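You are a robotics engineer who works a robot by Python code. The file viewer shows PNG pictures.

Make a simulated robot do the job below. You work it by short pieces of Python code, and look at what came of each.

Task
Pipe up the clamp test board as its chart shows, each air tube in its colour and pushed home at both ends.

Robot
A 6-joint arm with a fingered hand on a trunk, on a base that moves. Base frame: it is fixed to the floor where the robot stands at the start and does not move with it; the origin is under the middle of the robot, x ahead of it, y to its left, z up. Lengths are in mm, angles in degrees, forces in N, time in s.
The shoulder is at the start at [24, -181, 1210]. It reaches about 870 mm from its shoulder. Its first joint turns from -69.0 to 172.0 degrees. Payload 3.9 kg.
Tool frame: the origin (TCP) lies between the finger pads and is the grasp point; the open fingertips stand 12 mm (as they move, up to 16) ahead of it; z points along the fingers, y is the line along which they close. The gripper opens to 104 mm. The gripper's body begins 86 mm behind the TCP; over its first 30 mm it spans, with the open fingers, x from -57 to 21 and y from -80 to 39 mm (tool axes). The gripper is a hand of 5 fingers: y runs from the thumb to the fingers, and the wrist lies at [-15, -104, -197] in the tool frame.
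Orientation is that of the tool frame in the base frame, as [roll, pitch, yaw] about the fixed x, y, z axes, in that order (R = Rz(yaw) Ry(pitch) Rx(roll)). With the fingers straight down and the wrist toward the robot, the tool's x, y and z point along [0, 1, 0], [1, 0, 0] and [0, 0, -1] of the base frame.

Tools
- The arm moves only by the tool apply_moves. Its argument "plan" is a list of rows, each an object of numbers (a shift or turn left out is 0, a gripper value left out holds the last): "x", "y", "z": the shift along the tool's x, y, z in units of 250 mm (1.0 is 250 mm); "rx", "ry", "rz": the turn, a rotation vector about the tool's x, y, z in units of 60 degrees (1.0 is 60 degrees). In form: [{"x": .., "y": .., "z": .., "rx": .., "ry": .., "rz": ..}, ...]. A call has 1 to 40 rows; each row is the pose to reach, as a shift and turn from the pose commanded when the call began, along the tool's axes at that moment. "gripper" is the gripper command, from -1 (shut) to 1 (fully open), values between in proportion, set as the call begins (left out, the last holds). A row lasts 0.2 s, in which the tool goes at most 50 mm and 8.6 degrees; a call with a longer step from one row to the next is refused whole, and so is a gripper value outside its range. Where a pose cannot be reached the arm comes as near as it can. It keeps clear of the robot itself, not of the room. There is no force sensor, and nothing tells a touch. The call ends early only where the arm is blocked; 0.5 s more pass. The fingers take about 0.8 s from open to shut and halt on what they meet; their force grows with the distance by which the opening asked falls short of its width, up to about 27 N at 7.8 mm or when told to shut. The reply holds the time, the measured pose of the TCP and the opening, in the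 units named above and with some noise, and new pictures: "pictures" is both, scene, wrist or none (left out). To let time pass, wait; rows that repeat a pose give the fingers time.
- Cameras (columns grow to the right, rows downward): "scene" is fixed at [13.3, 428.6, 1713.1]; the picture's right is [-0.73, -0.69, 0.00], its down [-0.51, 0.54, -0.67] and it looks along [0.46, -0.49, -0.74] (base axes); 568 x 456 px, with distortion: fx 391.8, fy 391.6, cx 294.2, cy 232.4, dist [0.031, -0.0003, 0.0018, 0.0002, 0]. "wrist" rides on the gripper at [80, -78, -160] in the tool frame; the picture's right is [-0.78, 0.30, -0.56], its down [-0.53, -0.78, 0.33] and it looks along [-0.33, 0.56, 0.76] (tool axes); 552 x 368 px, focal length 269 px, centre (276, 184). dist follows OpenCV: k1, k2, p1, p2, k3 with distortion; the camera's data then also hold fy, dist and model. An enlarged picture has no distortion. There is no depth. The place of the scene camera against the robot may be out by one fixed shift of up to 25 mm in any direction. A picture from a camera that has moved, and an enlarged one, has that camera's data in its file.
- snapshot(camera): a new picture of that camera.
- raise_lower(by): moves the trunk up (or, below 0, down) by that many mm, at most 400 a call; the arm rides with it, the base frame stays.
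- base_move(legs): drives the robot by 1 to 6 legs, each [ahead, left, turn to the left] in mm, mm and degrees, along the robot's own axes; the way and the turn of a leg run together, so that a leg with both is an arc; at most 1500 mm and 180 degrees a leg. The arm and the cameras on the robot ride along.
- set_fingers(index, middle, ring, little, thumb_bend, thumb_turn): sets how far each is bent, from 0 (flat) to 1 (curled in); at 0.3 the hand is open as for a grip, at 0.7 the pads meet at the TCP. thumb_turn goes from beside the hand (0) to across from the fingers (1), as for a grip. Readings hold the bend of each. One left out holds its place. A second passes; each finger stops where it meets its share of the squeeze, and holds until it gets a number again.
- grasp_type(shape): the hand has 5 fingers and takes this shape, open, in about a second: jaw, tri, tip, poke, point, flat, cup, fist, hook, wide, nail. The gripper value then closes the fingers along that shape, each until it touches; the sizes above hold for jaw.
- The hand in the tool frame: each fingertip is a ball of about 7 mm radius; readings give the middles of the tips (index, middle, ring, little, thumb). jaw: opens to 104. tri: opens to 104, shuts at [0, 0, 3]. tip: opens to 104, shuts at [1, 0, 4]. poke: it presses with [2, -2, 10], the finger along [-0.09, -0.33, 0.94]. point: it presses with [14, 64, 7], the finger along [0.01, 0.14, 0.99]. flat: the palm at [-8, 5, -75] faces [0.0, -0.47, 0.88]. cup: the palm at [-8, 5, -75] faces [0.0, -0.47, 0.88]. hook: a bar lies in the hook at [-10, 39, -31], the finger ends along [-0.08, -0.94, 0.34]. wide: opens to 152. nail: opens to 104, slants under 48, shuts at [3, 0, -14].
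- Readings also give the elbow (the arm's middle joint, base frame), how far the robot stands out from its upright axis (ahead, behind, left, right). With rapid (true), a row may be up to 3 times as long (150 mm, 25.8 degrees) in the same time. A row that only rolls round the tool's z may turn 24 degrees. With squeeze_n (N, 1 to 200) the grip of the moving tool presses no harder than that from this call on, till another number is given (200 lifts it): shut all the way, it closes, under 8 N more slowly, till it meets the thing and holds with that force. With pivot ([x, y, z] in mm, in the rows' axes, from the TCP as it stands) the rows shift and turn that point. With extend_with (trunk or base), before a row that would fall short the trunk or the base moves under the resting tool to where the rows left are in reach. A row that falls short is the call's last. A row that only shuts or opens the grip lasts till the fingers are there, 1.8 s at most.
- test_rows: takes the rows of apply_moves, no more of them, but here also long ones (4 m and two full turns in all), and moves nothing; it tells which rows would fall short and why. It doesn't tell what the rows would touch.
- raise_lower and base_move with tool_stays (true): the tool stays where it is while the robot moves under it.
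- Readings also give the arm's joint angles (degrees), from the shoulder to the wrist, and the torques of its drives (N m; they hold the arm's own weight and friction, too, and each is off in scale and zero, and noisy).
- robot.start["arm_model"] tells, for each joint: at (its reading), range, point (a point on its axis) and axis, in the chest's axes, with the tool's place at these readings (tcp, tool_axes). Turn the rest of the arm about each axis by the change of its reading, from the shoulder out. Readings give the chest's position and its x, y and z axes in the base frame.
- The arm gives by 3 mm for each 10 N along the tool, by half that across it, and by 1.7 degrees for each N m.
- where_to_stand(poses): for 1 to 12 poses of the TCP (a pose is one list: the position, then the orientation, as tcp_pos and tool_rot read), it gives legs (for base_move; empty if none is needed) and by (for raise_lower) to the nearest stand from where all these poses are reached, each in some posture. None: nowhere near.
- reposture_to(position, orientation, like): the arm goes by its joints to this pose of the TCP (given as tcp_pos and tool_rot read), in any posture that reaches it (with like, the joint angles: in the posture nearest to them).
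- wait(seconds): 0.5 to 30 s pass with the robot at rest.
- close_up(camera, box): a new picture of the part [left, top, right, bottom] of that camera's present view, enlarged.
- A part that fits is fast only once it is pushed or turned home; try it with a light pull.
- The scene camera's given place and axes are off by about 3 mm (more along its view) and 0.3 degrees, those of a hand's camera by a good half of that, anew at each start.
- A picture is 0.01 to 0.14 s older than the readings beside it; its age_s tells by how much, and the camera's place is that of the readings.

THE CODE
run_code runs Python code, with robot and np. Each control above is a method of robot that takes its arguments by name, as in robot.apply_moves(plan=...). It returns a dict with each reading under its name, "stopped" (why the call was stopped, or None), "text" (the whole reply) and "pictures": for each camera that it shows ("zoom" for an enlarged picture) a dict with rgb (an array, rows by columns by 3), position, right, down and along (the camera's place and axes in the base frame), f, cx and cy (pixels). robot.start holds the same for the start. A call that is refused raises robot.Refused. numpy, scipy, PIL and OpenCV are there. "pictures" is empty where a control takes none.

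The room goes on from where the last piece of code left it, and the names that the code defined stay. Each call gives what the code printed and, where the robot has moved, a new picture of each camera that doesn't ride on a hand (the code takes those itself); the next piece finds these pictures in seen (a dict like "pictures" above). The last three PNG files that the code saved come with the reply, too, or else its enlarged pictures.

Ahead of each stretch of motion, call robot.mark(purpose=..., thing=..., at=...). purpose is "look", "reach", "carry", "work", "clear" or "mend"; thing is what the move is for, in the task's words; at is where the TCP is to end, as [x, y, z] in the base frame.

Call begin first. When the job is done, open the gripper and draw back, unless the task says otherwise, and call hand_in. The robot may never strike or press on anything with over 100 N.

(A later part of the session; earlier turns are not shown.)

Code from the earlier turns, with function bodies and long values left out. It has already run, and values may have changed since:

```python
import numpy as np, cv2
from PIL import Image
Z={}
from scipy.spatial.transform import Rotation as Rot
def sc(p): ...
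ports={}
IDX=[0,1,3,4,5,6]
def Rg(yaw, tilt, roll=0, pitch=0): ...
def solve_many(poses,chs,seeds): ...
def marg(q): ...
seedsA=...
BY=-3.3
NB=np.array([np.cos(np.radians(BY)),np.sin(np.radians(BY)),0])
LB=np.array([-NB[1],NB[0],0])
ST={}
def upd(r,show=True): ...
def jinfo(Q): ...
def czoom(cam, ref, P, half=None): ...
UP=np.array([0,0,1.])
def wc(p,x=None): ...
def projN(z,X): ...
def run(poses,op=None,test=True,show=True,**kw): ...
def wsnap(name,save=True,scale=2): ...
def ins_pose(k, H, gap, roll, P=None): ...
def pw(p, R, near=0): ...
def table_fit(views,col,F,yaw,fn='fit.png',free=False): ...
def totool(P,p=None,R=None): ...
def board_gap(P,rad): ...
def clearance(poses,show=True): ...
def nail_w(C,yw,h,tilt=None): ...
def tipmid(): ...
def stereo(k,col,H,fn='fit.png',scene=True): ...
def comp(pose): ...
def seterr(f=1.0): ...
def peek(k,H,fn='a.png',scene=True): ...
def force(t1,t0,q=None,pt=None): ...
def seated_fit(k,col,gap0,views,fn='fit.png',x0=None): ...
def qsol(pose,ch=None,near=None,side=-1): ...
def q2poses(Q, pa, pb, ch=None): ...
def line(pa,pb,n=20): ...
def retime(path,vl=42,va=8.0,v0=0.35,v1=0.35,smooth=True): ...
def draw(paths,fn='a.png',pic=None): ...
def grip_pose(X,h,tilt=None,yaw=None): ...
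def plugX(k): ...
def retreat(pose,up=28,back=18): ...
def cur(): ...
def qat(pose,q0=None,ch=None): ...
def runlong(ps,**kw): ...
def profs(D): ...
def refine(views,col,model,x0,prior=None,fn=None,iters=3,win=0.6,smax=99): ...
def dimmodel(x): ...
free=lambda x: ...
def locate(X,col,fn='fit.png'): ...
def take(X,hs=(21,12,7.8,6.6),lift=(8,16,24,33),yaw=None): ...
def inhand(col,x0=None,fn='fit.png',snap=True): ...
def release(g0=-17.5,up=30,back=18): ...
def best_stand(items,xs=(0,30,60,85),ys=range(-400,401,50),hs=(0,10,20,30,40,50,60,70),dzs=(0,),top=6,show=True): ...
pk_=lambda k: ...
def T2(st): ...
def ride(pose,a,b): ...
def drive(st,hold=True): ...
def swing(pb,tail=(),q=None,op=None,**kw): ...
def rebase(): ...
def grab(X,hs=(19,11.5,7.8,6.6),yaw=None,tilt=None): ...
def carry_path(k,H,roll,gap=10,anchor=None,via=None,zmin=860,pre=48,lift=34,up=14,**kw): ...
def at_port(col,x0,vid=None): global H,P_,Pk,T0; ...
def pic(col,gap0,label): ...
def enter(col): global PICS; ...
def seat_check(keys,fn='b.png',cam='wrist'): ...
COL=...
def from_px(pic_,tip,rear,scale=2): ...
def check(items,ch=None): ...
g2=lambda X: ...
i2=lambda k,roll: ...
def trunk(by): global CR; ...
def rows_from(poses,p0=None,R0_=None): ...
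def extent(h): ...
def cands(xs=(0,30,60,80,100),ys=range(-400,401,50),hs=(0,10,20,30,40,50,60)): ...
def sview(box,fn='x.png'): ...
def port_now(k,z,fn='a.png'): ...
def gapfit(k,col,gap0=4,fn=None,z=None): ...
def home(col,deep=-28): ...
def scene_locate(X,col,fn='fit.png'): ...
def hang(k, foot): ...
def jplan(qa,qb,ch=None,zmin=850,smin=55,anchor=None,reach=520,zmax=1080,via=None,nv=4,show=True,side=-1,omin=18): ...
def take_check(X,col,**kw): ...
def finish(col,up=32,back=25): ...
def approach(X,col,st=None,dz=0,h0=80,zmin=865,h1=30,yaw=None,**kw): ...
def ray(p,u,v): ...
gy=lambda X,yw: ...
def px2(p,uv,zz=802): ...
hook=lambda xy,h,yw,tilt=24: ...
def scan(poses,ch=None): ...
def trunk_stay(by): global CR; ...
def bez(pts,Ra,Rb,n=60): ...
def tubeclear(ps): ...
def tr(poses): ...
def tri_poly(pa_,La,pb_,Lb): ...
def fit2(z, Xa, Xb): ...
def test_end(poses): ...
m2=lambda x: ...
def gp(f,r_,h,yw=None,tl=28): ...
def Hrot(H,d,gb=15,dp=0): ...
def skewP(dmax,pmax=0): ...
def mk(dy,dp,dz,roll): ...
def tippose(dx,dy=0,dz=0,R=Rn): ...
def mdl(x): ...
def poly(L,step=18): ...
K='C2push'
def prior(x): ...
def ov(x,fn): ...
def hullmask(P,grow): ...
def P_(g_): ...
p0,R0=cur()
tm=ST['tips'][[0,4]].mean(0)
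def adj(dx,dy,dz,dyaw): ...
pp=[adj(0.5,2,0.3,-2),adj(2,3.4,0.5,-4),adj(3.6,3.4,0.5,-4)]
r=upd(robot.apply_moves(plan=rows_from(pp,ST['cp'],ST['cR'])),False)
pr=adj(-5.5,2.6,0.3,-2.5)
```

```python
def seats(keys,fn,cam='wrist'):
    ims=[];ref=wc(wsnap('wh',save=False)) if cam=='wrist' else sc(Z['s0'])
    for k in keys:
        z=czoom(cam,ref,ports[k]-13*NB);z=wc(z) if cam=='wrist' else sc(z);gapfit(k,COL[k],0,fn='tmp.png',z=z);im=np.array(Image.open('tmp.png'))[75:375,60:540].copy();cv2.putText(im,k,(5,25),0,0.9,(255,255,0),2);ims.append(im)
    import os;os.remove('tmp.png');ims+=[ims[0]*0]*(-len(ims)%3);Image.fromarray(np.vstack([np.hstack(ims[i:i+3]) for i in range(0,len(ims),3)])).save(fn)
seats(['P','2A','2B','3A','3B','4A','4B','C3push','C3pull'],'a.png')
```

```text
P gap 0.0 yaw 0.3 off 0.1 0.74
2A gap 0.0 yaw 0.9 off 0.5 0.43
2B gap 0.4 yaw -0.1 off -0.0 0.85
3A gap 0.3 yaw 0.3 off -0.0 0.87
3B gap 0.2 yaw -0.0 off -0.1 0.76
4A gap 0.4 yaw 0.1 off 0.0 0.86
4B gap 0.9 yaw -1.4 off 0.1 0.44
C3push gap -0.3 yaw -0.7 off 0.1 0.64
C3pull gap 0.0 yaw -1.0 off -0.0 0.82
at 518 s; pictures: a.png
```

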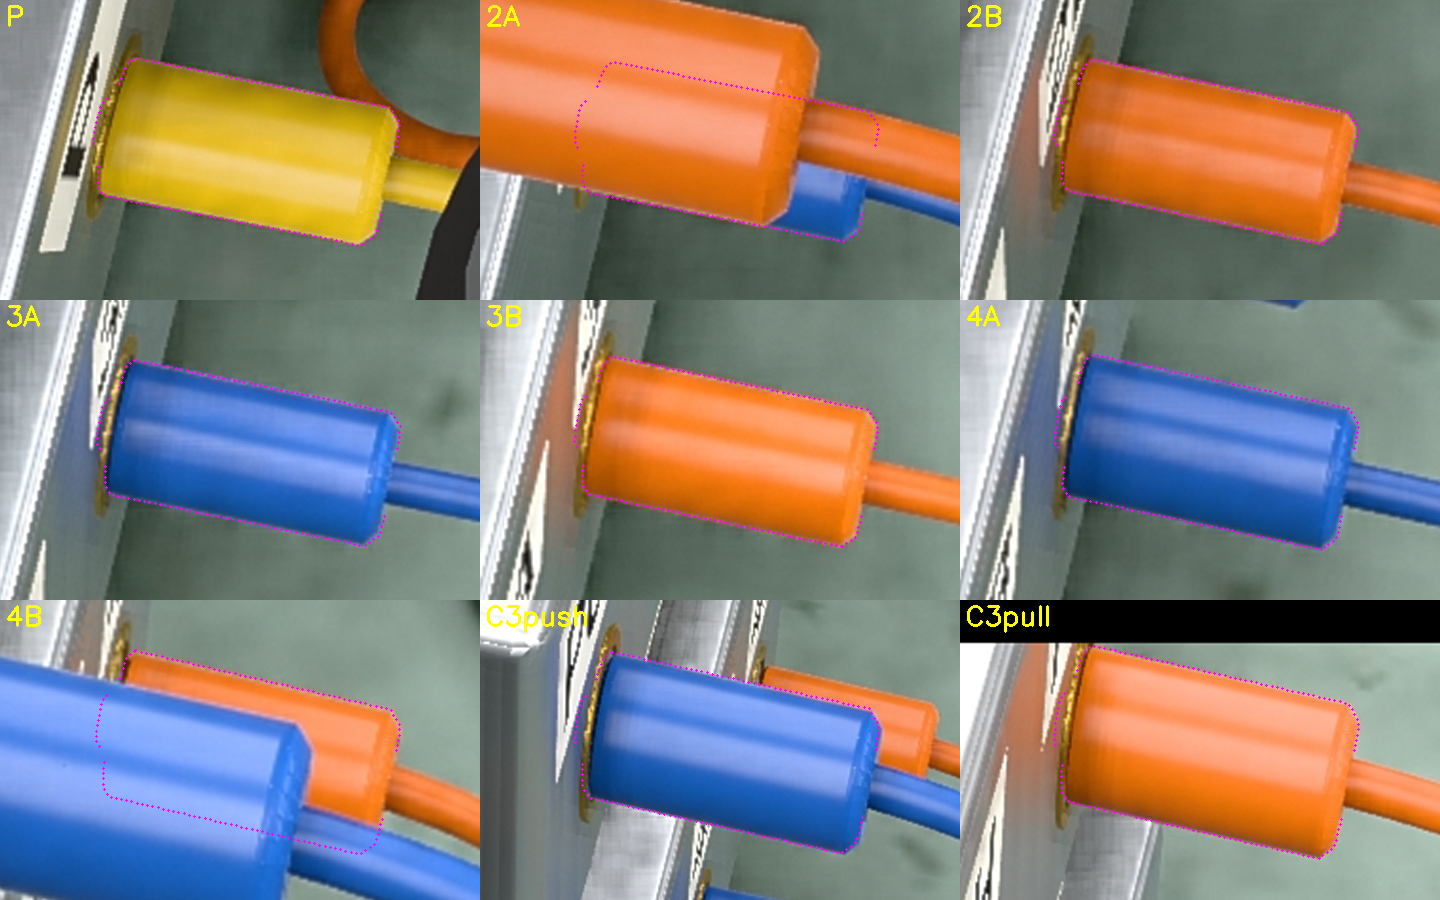

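```python
w=Z['wh'];PK=np.array([ports[k]-13*NB for k in ports])
def view(p,R):
    T=R@w['tR'].T;c=dict(w);c['position']=p+T@(np.array(w['position'])-w['tp'])
    for k in('right','down','along'): c[k]=T@np.array(w[k])
    return projN(c,PK)
res_=[]
for x in (520,560,600):
  for y in (-120,-60,0,60):
    for zz in (1060,1110,1160):
      for tl in (35,45,55):
        for yw in (-20,0,20):
          for ro in (0,14,28):
            R=Rg(BY+yw,tl,ro);p=np.array([x,y,zz],float);U=view(p,R)
            vis=(U[:,0]>12)&(U[:,0]<540)&(U[:,1]>12)&(U[:,1]<356)&~((U[:,0]>235)&(U[:,1]>125))
            d=np.linalg.norm(p-cur()[0])/100+np.degrees(Rot.from_matrix(R@cur()[1].T).magnitude())/30
            res_.append((-vis.sum(),d,x,y,zz,tl,yw,ro))
res_.sort()
n=0
for r_ in res_[:60]:
    q=qsol((np.array(r_[2:5],float),Rg(BY+r_[6],r_[5],r_[7])))
    if q is not None and marg(q)>8: print(np.round(r_,1),np.round(q[IDX]),round(float(marg(q))),jinfo(q));n+=1
    if n>10: break
```

```text
at 518 s; pictures: none, as the robot has not moved
```

```python
print([np.round(r_,1).tolist() for r_ in res_[:5]])
n=0;last=None
for r_ in res_[:500]:
    q=qsol((np.array(r_[2:5],float),Rg(BY+r_[6],r_[5],r_[7])))
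    if q is not None and marg(q)>6: print(np.round(r_,1),np.round(q[IDX]),round(float(marg(q))),jinfo(q));n+=1
    if n>10: break
```

```text
[[-17.0, 2.9, 560.0, 60.0, 1160.0, 35.0, 0.0, 14.0], [-17.0, 3.8, 520.0, 60.0, 1160.0, 35.0, 20.0, 14.0], [-17.0, 3.8, 520.0, 0.0, 1160.0, 35.0, 20.0, 14.0], [-17.0, 3.9, 520.0, 60.0, 1160.0, 55.0, 0.0, 28.0], [-17.0, 4.1, 520.0, -60.0, 1160.0, 45.0, 20.0, 28.0]]
[ -14.     3.5  520.    60.  1060.    55.     0.     0. ] [-19.  17. 131. -47. -98. 138.] 13 [-0.3]
[ -13.     2.3  600.    60.  1060.    45.     0.    14. ] [ -10.   42.  128.   -4. -108.  155.] 7 [-0.2]
[ -13.     2.6  600.     0.  1060.    45.     0.     0. ] [ -21.   56.  126.   -4. -107.  160.] 8 [-0.1]
[ -13.     2.7  600.    60.  1060.    35.    20.     0. ] [ -19.   56.  131.    3. -101.  142.] 13 [-0.1]
[ -13.    3.  560.   60. 1060.   55.    0.   14.] [ -18.   33.  133.  -23. -103.  157.] 11 [-0.2]
at 518 s; pictures: none, as the robot has not moved
```

```python
PK=np.array([ports[k]-13*NB for k in ['3A','3B','4A','4B','C3push','C3pull','C4push','C4pull']]+[[620,-380,820],[650,-250,810],[640,-150,830]])
res_=[]
for x in (500,540,580):
  for y in (-200,-150,-100,-50):
    for zz in (1000,1050):
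      for tl in (25,35,45,55):
        for yw in (-20,0,20,40):
          for ro in (0,14,28,40):
            R=Rg(BY+yw,tl,ro);p=np.array([x,y,zz],float);U=view(p,R)
            vis=(U[:,0]>12)&(U[:,0]<540)&(U[:,1]>12)&(U[:,1]<356)&~((U[:,0]>235)&(U[:,1]>125))
            d=np.linalg.norm(p-cur()[0])/100+np.degrees(Rot.from_matrix(R@cur()[1].T).magnitude())/30
            res_.append((-vis.sum(),d,x,y,zz,tl,yw,ro))
res_.sort();n=0
for r_ in res_[:300]:
    q=qsol((np.array(r_[2:5],float),Rg(BY+r_[6],r_[5],r_[7])))
    if q is not None and marg(q)>10 and jinfo(q)[0]<-0.18: print(np.round(r_,1),np.round(q[IDX]),round(float(marg(q))),jinfo(q));n+=1
    if n>10: break
print(res_[0])
```

```text
(np.int64(-11), np.float64(2.733365962305704), 580, -50, 1050, 25, -20, 0)
at 518 s; pictures: none, as the robot has not moved
```

```python
res_=[]
for x in (500,540,580):
  for y in (-200,-150,-100,-50,0):
    for zz in (960,1000,1050):
      for tl in (15,25,35,45,55):
        for yw in (0,20,40,60,80):
          for ro in (-14,0,14,28,40):
            R=Rg(BY+yw,tl,ro);p=np.array([x,y,zz],float);U=view(p,R)
            vis=(U[:,0]>12)&(U[:,0]<540)&(U[:,1]>12)&(U[:,1]<356)&~((U[:,0]>235)&(U[:,1]>125))
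            d=np.linalg.norm(p-cur()[0])/100+np.degrees(Rot.from_matrix(R@cur()[1].T).magnitude())/30
            res_.append((-int(vis.sum()),d,x,y,zz,tl,yw,ro))
res_.sort();C=[r_ for r_ in res_ if r_[0]<=-10][:600];print(len(C))
q,e=solve_many([(np.array(r_[2:5],float),Rg(BY+r_[6],r_[5],r_[7])) for r_ in C],[ST['ch']],np.vstack([[ST['q']],seedsA[[0,1,3,4]]]))
sv_=-jinfo(q.reshape(-1,7)).reshape(e.shape);sco=np.where((e<2e-3)&(q[...,5]<0),np.minimum(marg(q),sv_*80),-9)[0];n=0
for i,r_ in enumerate(C):
    if sco[i].max()>12: print(np.round(r_,1),np.round(q[0,i,sco[i].argmax()][IDX]),round(sco[i].max()));n+=1
    if n>12: break
```

```text
255
[ -10.     3.4  580.  -100.   960.    25.     0.   -14. ] [ -26.   54.  108.   -1. -102.  146.] 13
[ -10.     3.4  500.     0.  1000.    45.     0.     0. ] [ -36.   38.  131.  -25. -102.  158.] 13
[-10.    3.5 540.  -50.  960.   35.    0.  -14. ] [ -27.   38.  114.  -24. -101.  145.] 14
[-10.    3.7 500.    0.  960.   35.    0.  -14. ] [ -24.   22.  118.  -40. -102.  134.] 13
[-10.    3.8 500.  -50.  960.   35.    0.  -14. ] [ -34.   37.  120.  -26. -103.  148.] 12
[-10.   4. 500. -50. 960.  45.   0. -14.] [-38.  34. 117. -37. -95. 156.] 16
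at 518 s; pictures: none, as the robot has not moved
```

```python
pe=(np.array([500,-40,975.]),Rg(BY,45,-10));print(np.round(qsol(pe)[IDX]))
ps=swing(pe,zmin=900,omin=45);tubeclear(ps);print(tr(ps));print([np.round(p).astype(int).tolist() for p,R in ps])
assert tr(ps).startswith('every')
robot.mark(purpose='clear',thing='draw back from the clamp test board',at=pe[0].tolist())
k=max(3,next(i for i,(p,R) in enumerate(ps) if p[0]<690)+1)
run(ps[:k]);r=upd(robot.apply_moves(plan=rows_from(ps[k:]+ps[-1:],ST['cp'],ST['cR']),gripper=1),False);ST['cp'],ST['cR']=ps[-1][0].copy(),ps[-1][1].copy();print(r['stopped'],r['tcp_pos'],r['opening'])
wsnap('wh',save=False);Image.fromarray(Z['wh']['rgb']).resize((1104,736),Image.LANCZOS).save('w.png');sview([80,90,340,298],'x.png')
```

```text
[-39.  38. 123. -32. -97. 158.]
jplan cost 12 marg 13 sv 0.25 tubes 46 TCP [[755, 61, 999], [707, 44, 994], [658, 22, 988], [606, 0, 983], [553, -20, 979]]
9
clear board/table {'cam': (79, 315), 'stalk': (119, 295), 'body': (93, 184), 'thumbbase': (80, 191), 'knuck': (82, 186), 'wrist': (138, 226), 'little': (105, 169), 'ring': (88, 176), 'mid': (75, 186)}
tubes {'cam': 225, 'stalk': 218, 'body': 108, 'thumbbase': 120, 'knuck': 72, 'wrist': 185, 'little': 83, 'ring': 64, 'mid': 54, 'tips': 51, 'pin': 74}
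every row is in reach
[[742, 56, 997], [717, 48, 995], [682, 32, 991], [646, 17, 987], [610, 2, 983], [574, -12, 980], [538, -26, 977], [513, -36, 976], [500, -40, 975]]
t 519.6 stop None tcp [679.1  31.3 992.6] err [-2.7 -1.   1.8] [0.3 0.2 0.3] open 23.1 [1.5, 18.3, -13.9] [2.3, -18.8, -14.7] q [  10   30   95  -17 -103  137]
None [499.0, -42.3, 976.9] 97.0
x (453, 568, 3) 855.2 465.6 310.1
at 524 s; pictures: scene, w.png, x.png
```

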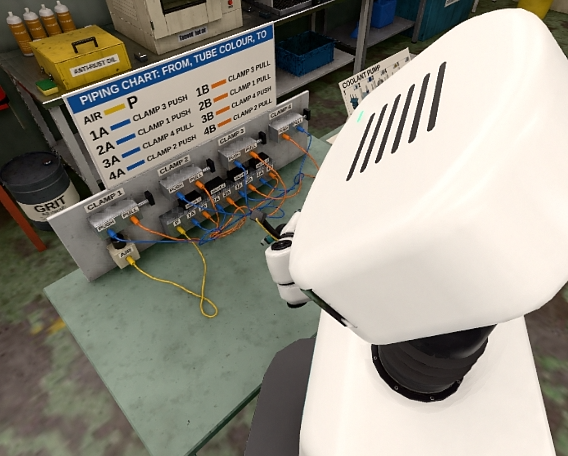

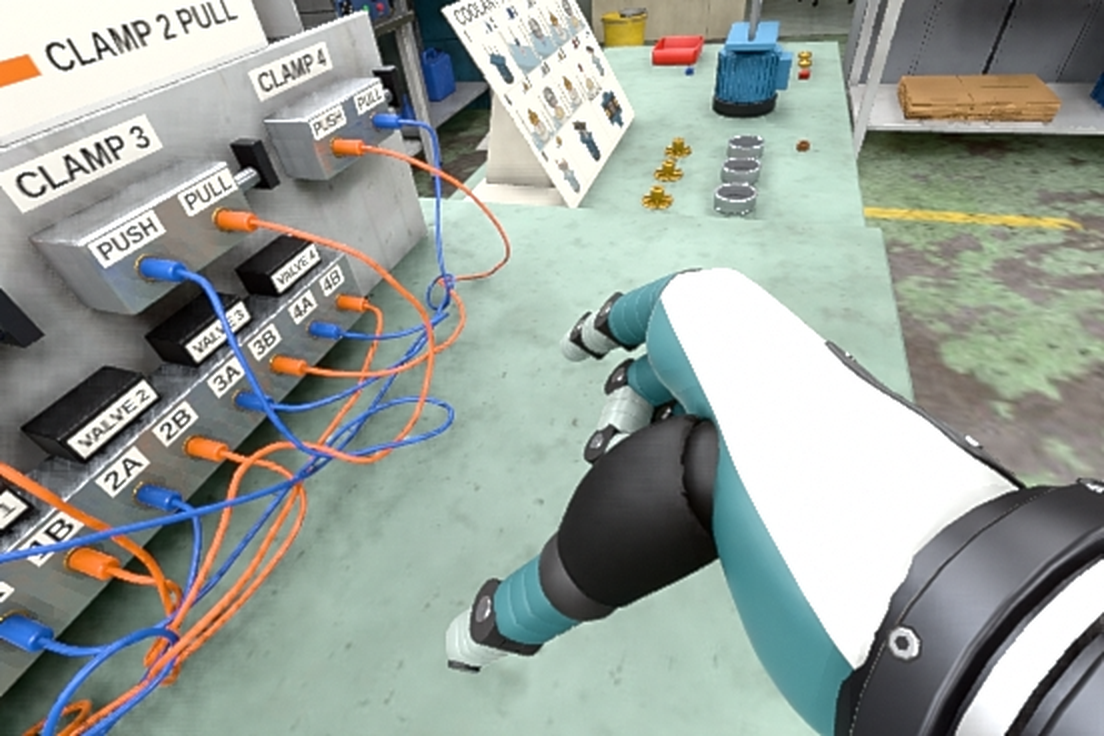

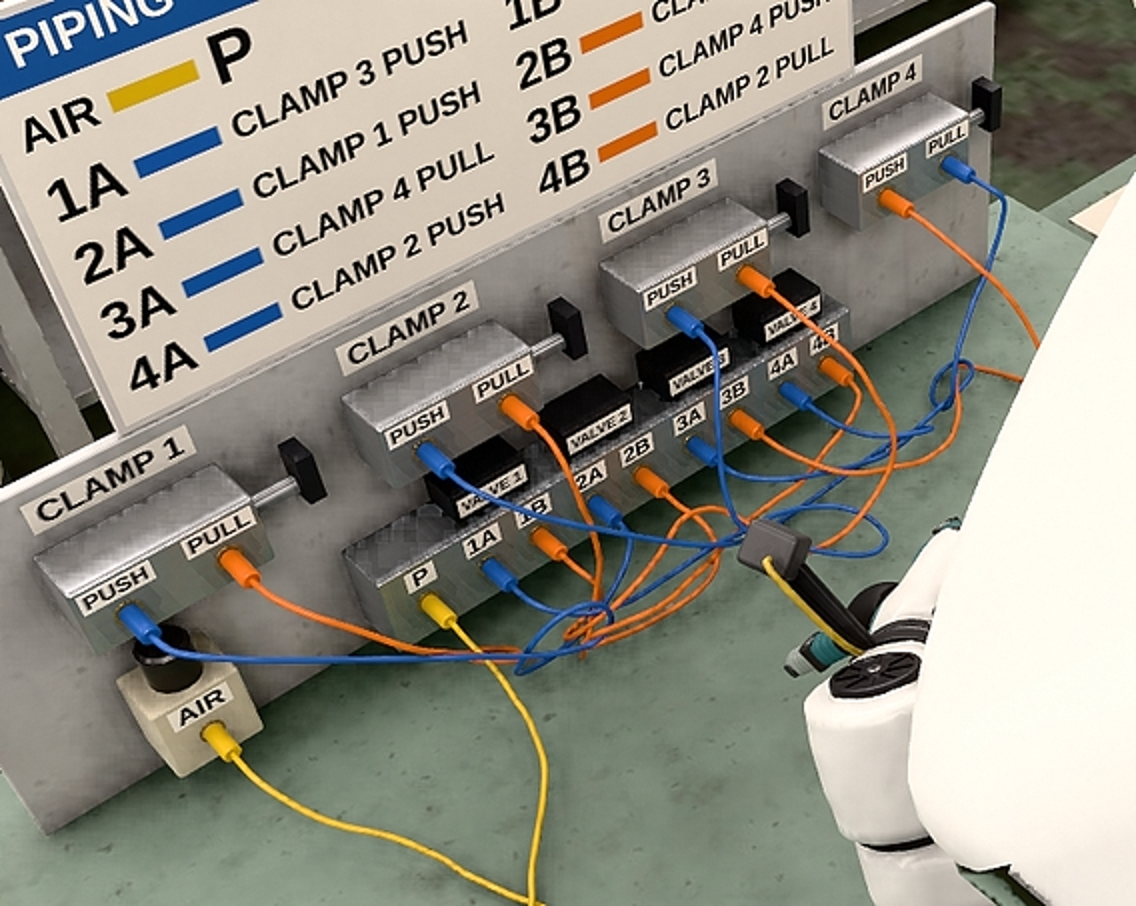

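```python
seats(['1A','2A','4A','4B','C4push','C4pull'],'a.png')
seats(['AIR','C1push','C1pull','C2push','C2pull','P'],'b.png',cam='scene')
z=robot.close_up(camera='wrist',box=[70,110,280,290])['pictures']['zoom'];Image.fromarray(z['rgb']).resize((z['rgb'].shape[1]*5//2,z['rgb'].shape[0]*5//2),Image.LANCZOS).save('z.png')
```

```text
1A gap -0.5 yaw 0.2 off 0.3 0.61
2A gap -0.8 yaw -0.2 off -0.0 0.59
4A gap 0.0 yaw -0.1 off -0.5 0.58
4B gap 0.7 yaw -1.6 off -0.4 0.55
C4push gap 0.4 yaw -2.6 off -0.7 0.62
C4pull gap 0.3 yaw -0.1 off -0.6 0.51
AIR gap -3.9 yaw -0.0 off 0.7 0.31
C1push gap 0.7 yaw 0.7 off 0.0 0.46
C1pull gap 0.6 yaw 1.2 off 0.7 0.27
C2push gap 0.8 yaw -1.9 off 0.1 0.42
C2pull gap 0.8 yaw -1.8 off -0.9 0.31
P gap 1.0 yaw -3.3 off -0.9 0.25
at 549 s; pictures: a.png, b.png, z.png
```

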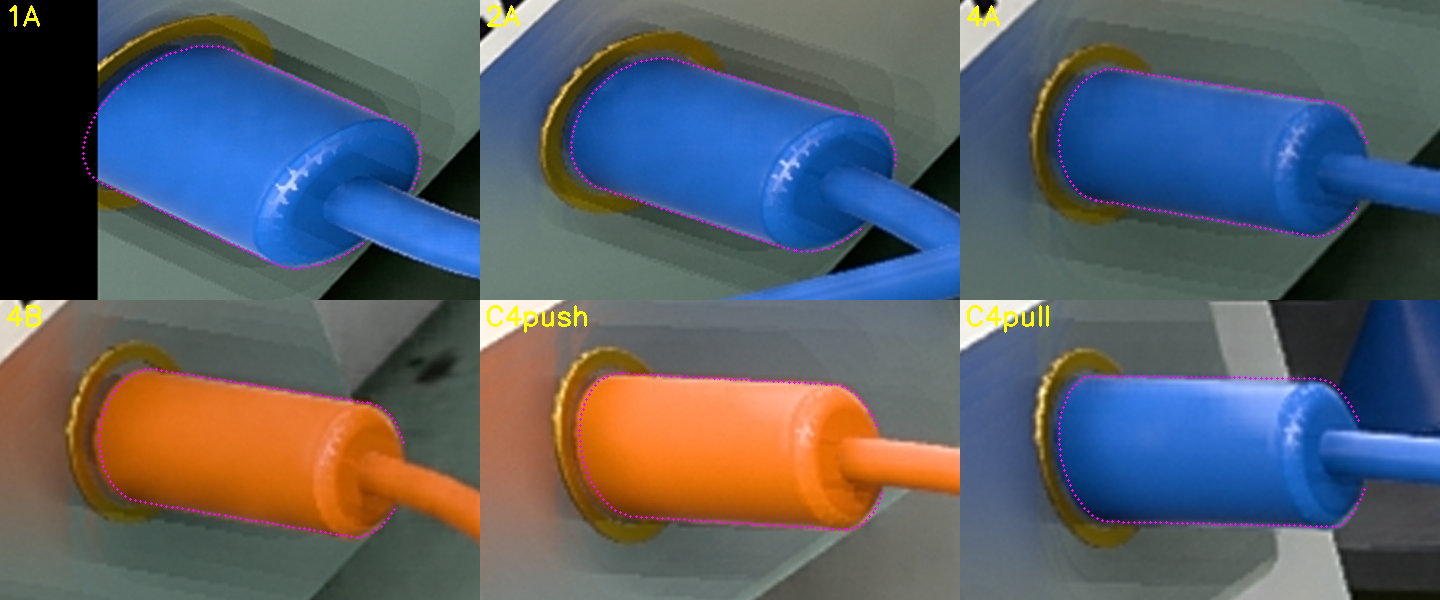

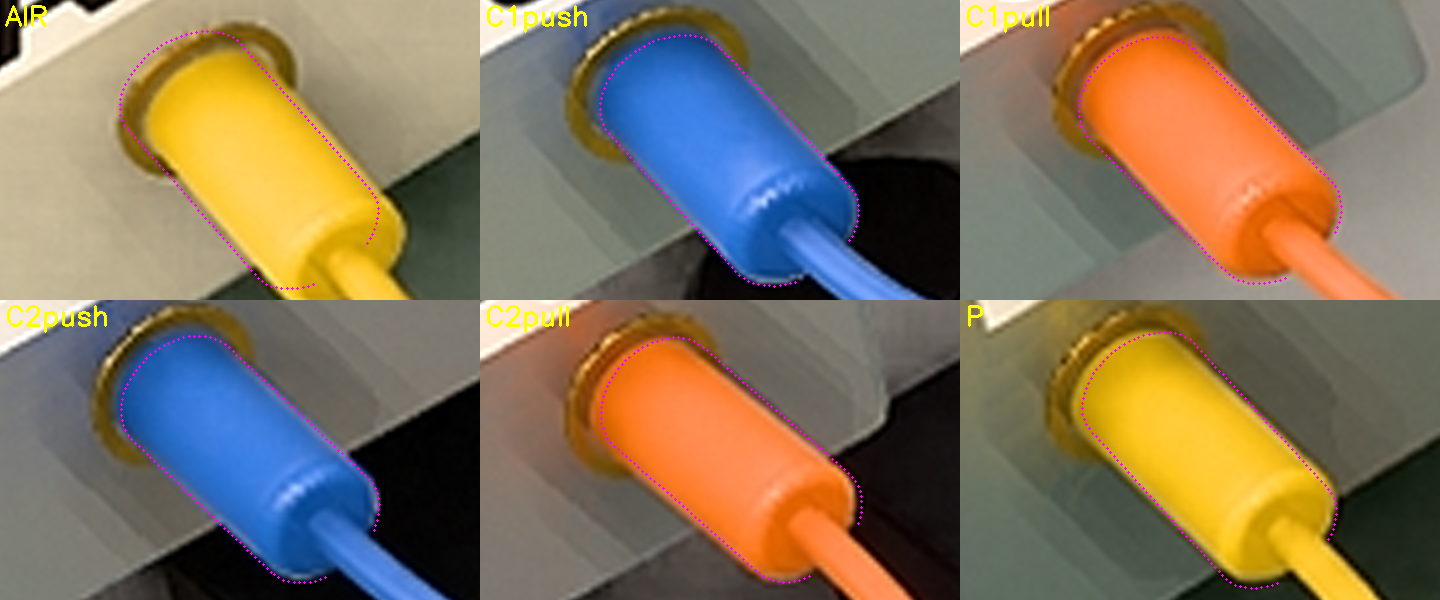

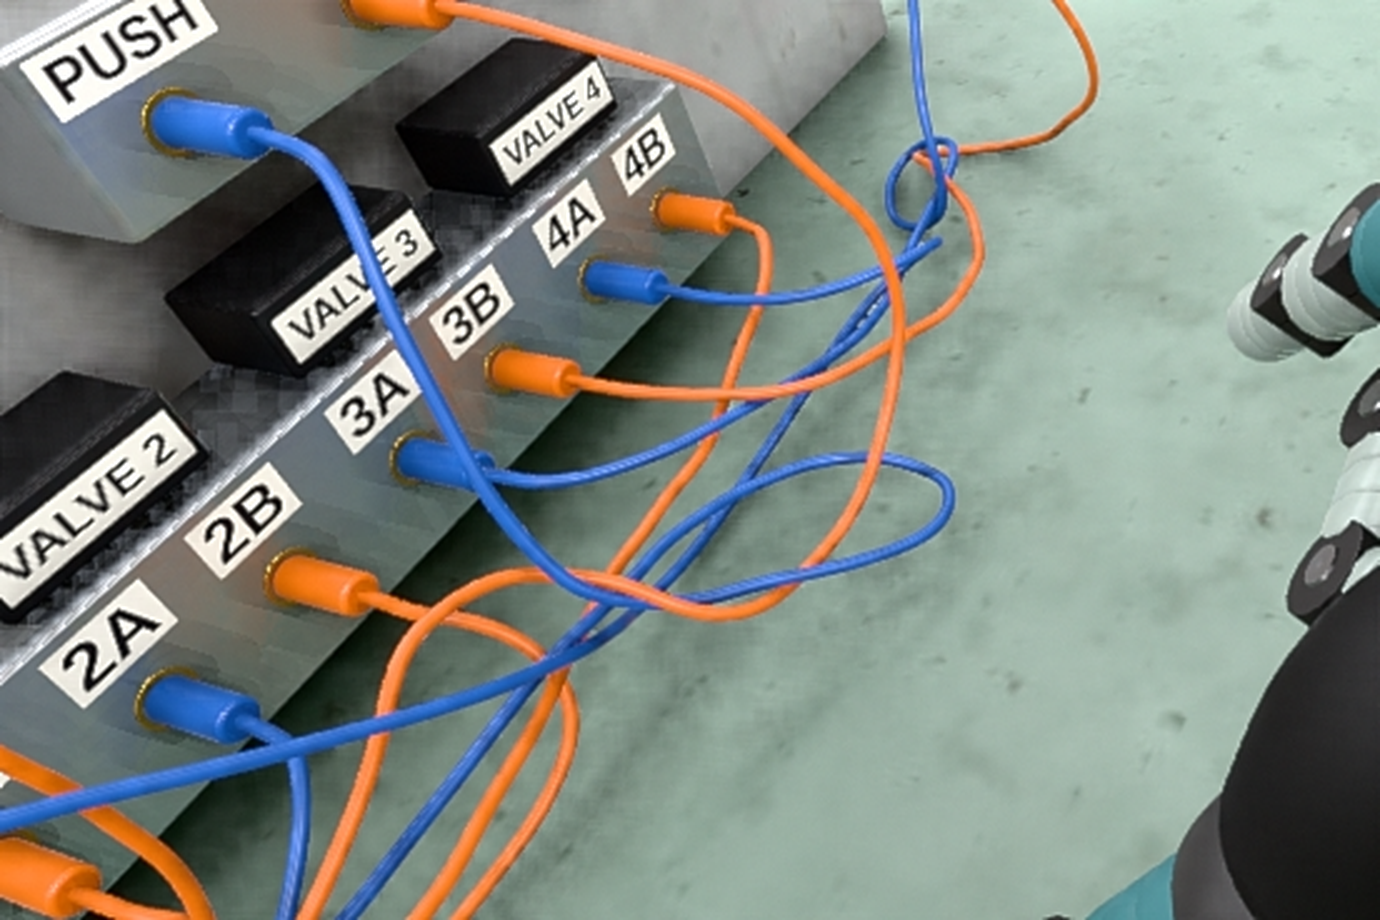

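```python
z=robot.close_up(camera='wrist',box=[0,250,177,368])['pictures']['zoom'];Image.fromarray(z['rgb']).resize((1380,920),Image.LANCZOS).save('a.png')
z=robot.close_up(camera='wrist',box=[160,125,252,215])['pictures']['zoom'];print(z['rgb'].shape);Image.fromarray(z['rgb']).resize((z['rgb'].shape[1]*5//2,z['rgb'].shape[0]*5//2),Image.LANCZOS).save('z.png')
sview([168,182,263,258],'x.png')
```

```text
(368, 552, 3)
x (453, 568, 3) 2334.6 751.9 300.5
at 553 s; pictures: a.png, z.png, x.png
```

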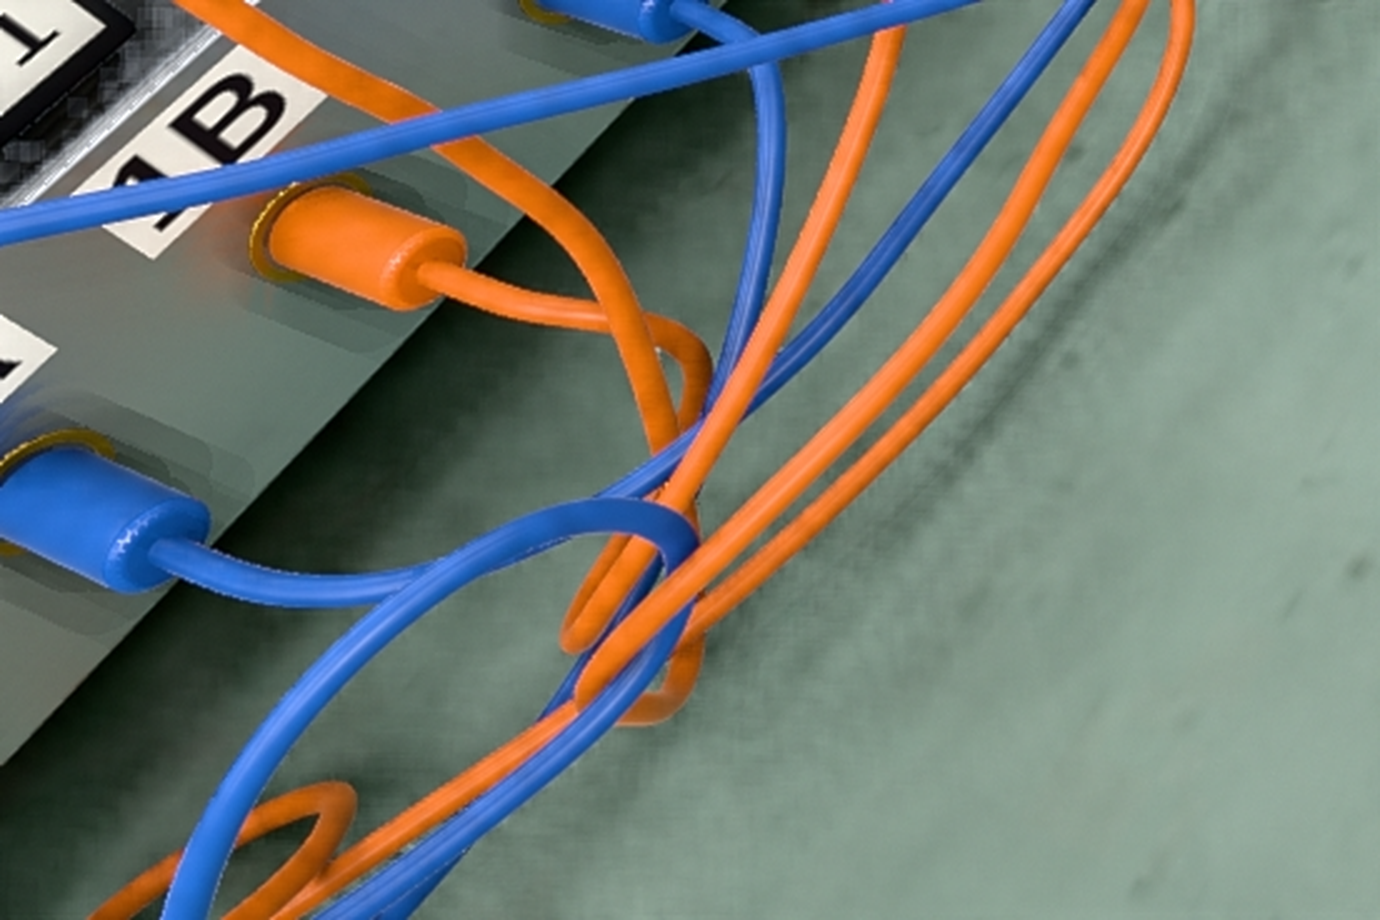

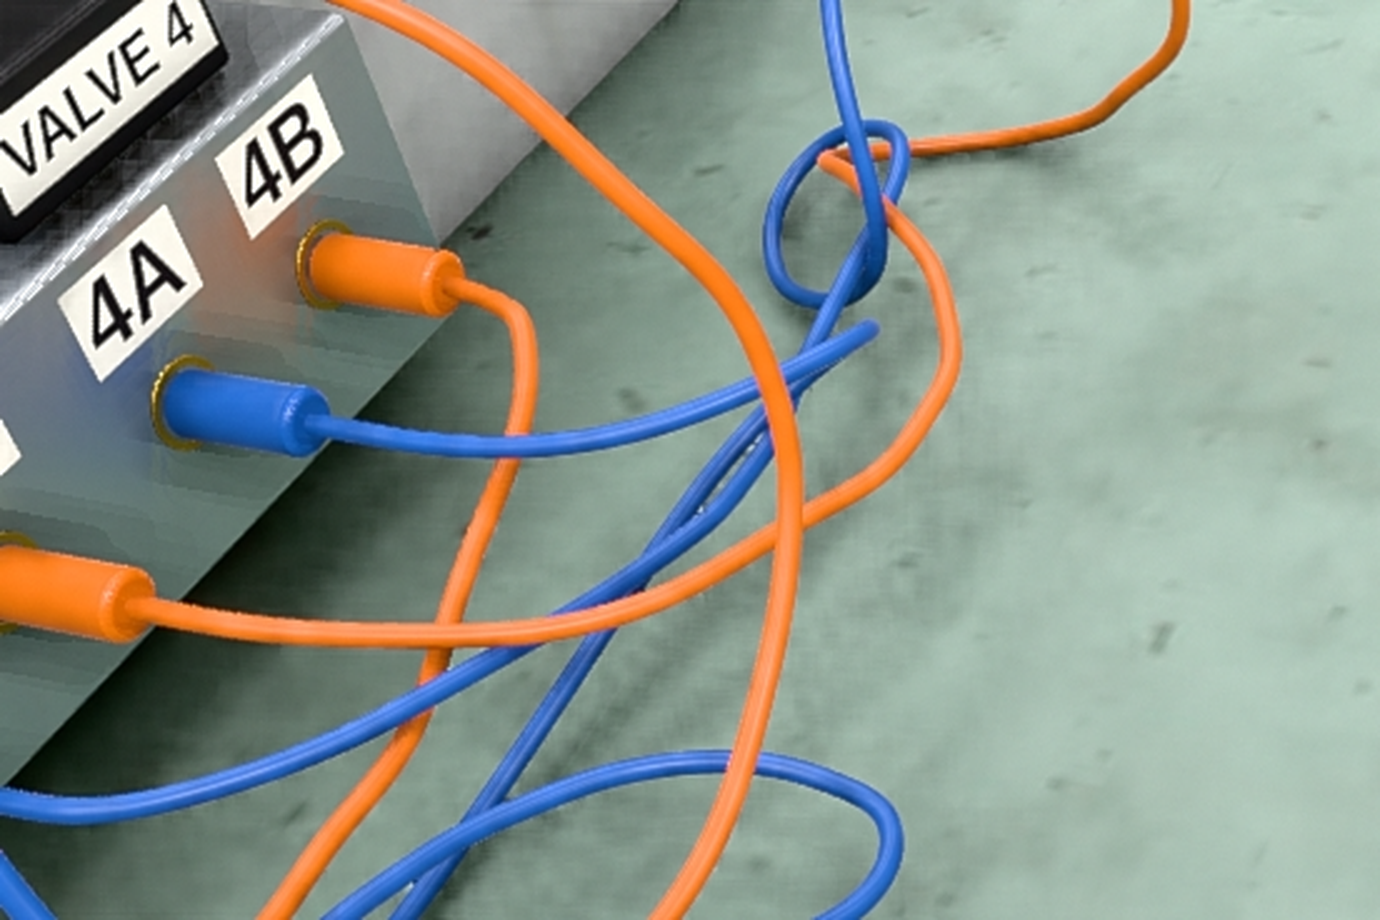

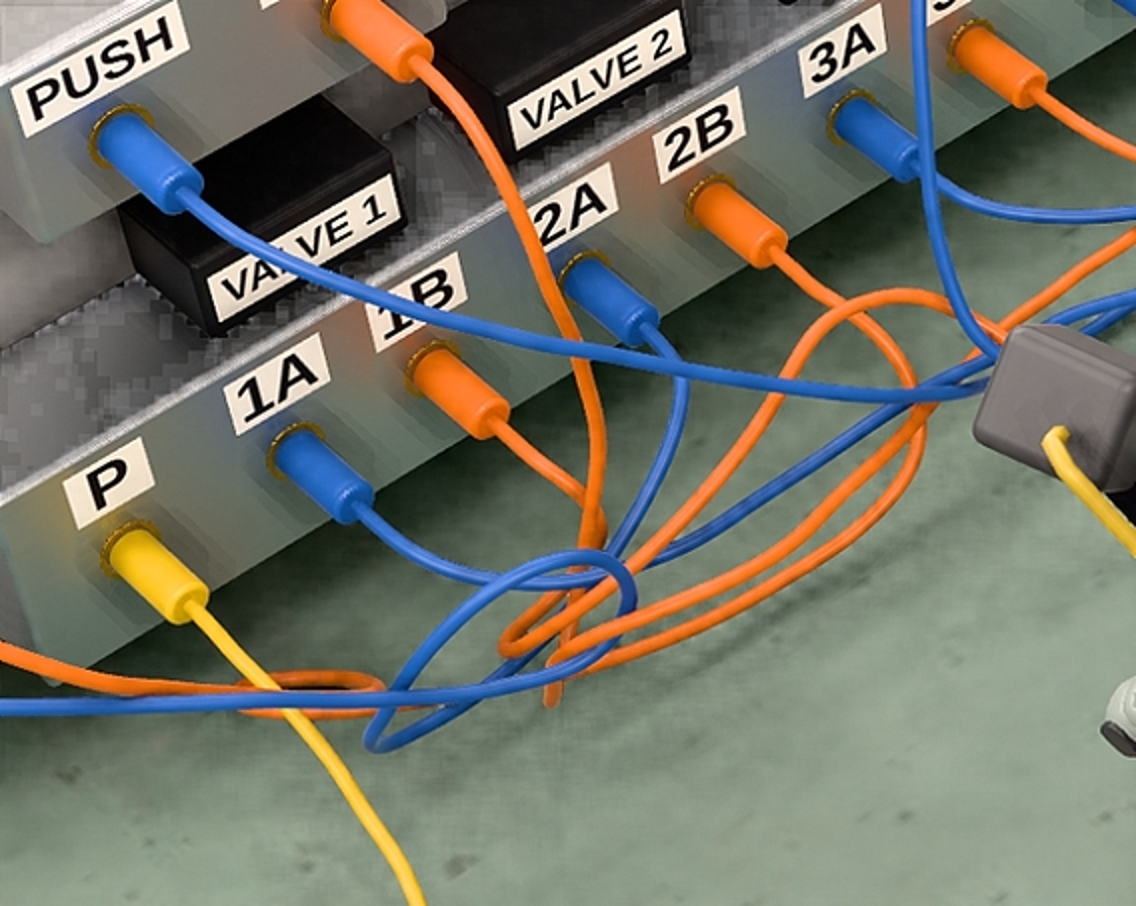

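```python
a0=robot.start['pictures']['scene']['rgb'];a1=robot.snapshot(camera='scene')['pictures']['scene']['rgb']
Image.fromarray(np.hstack([a0,a1])).resize((1704,684),Image.LANCZOS).save('a.png')
```

```text
at 555 s; pictures: a.png
```

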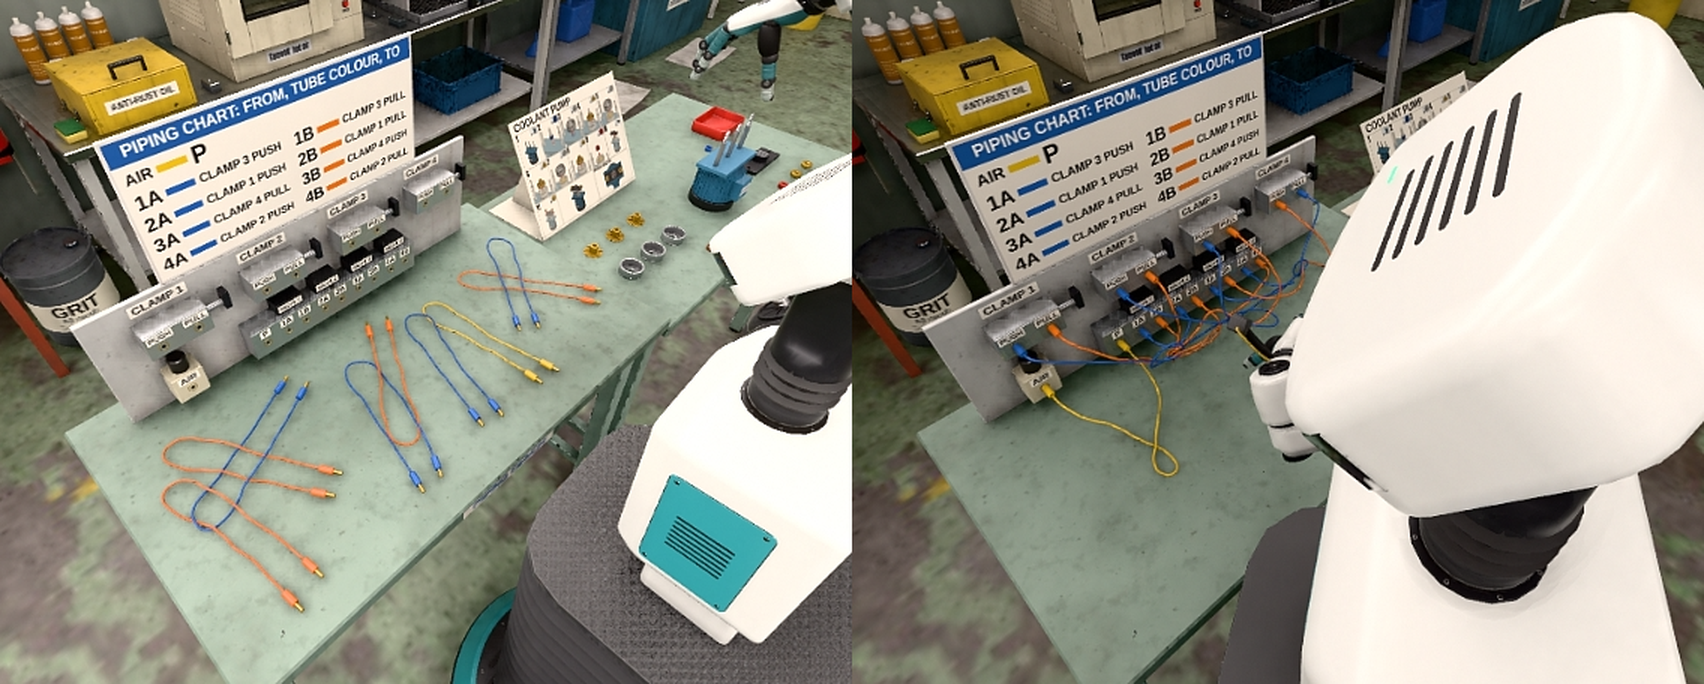

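Request:
hand_in()

```text
Handed in.
```

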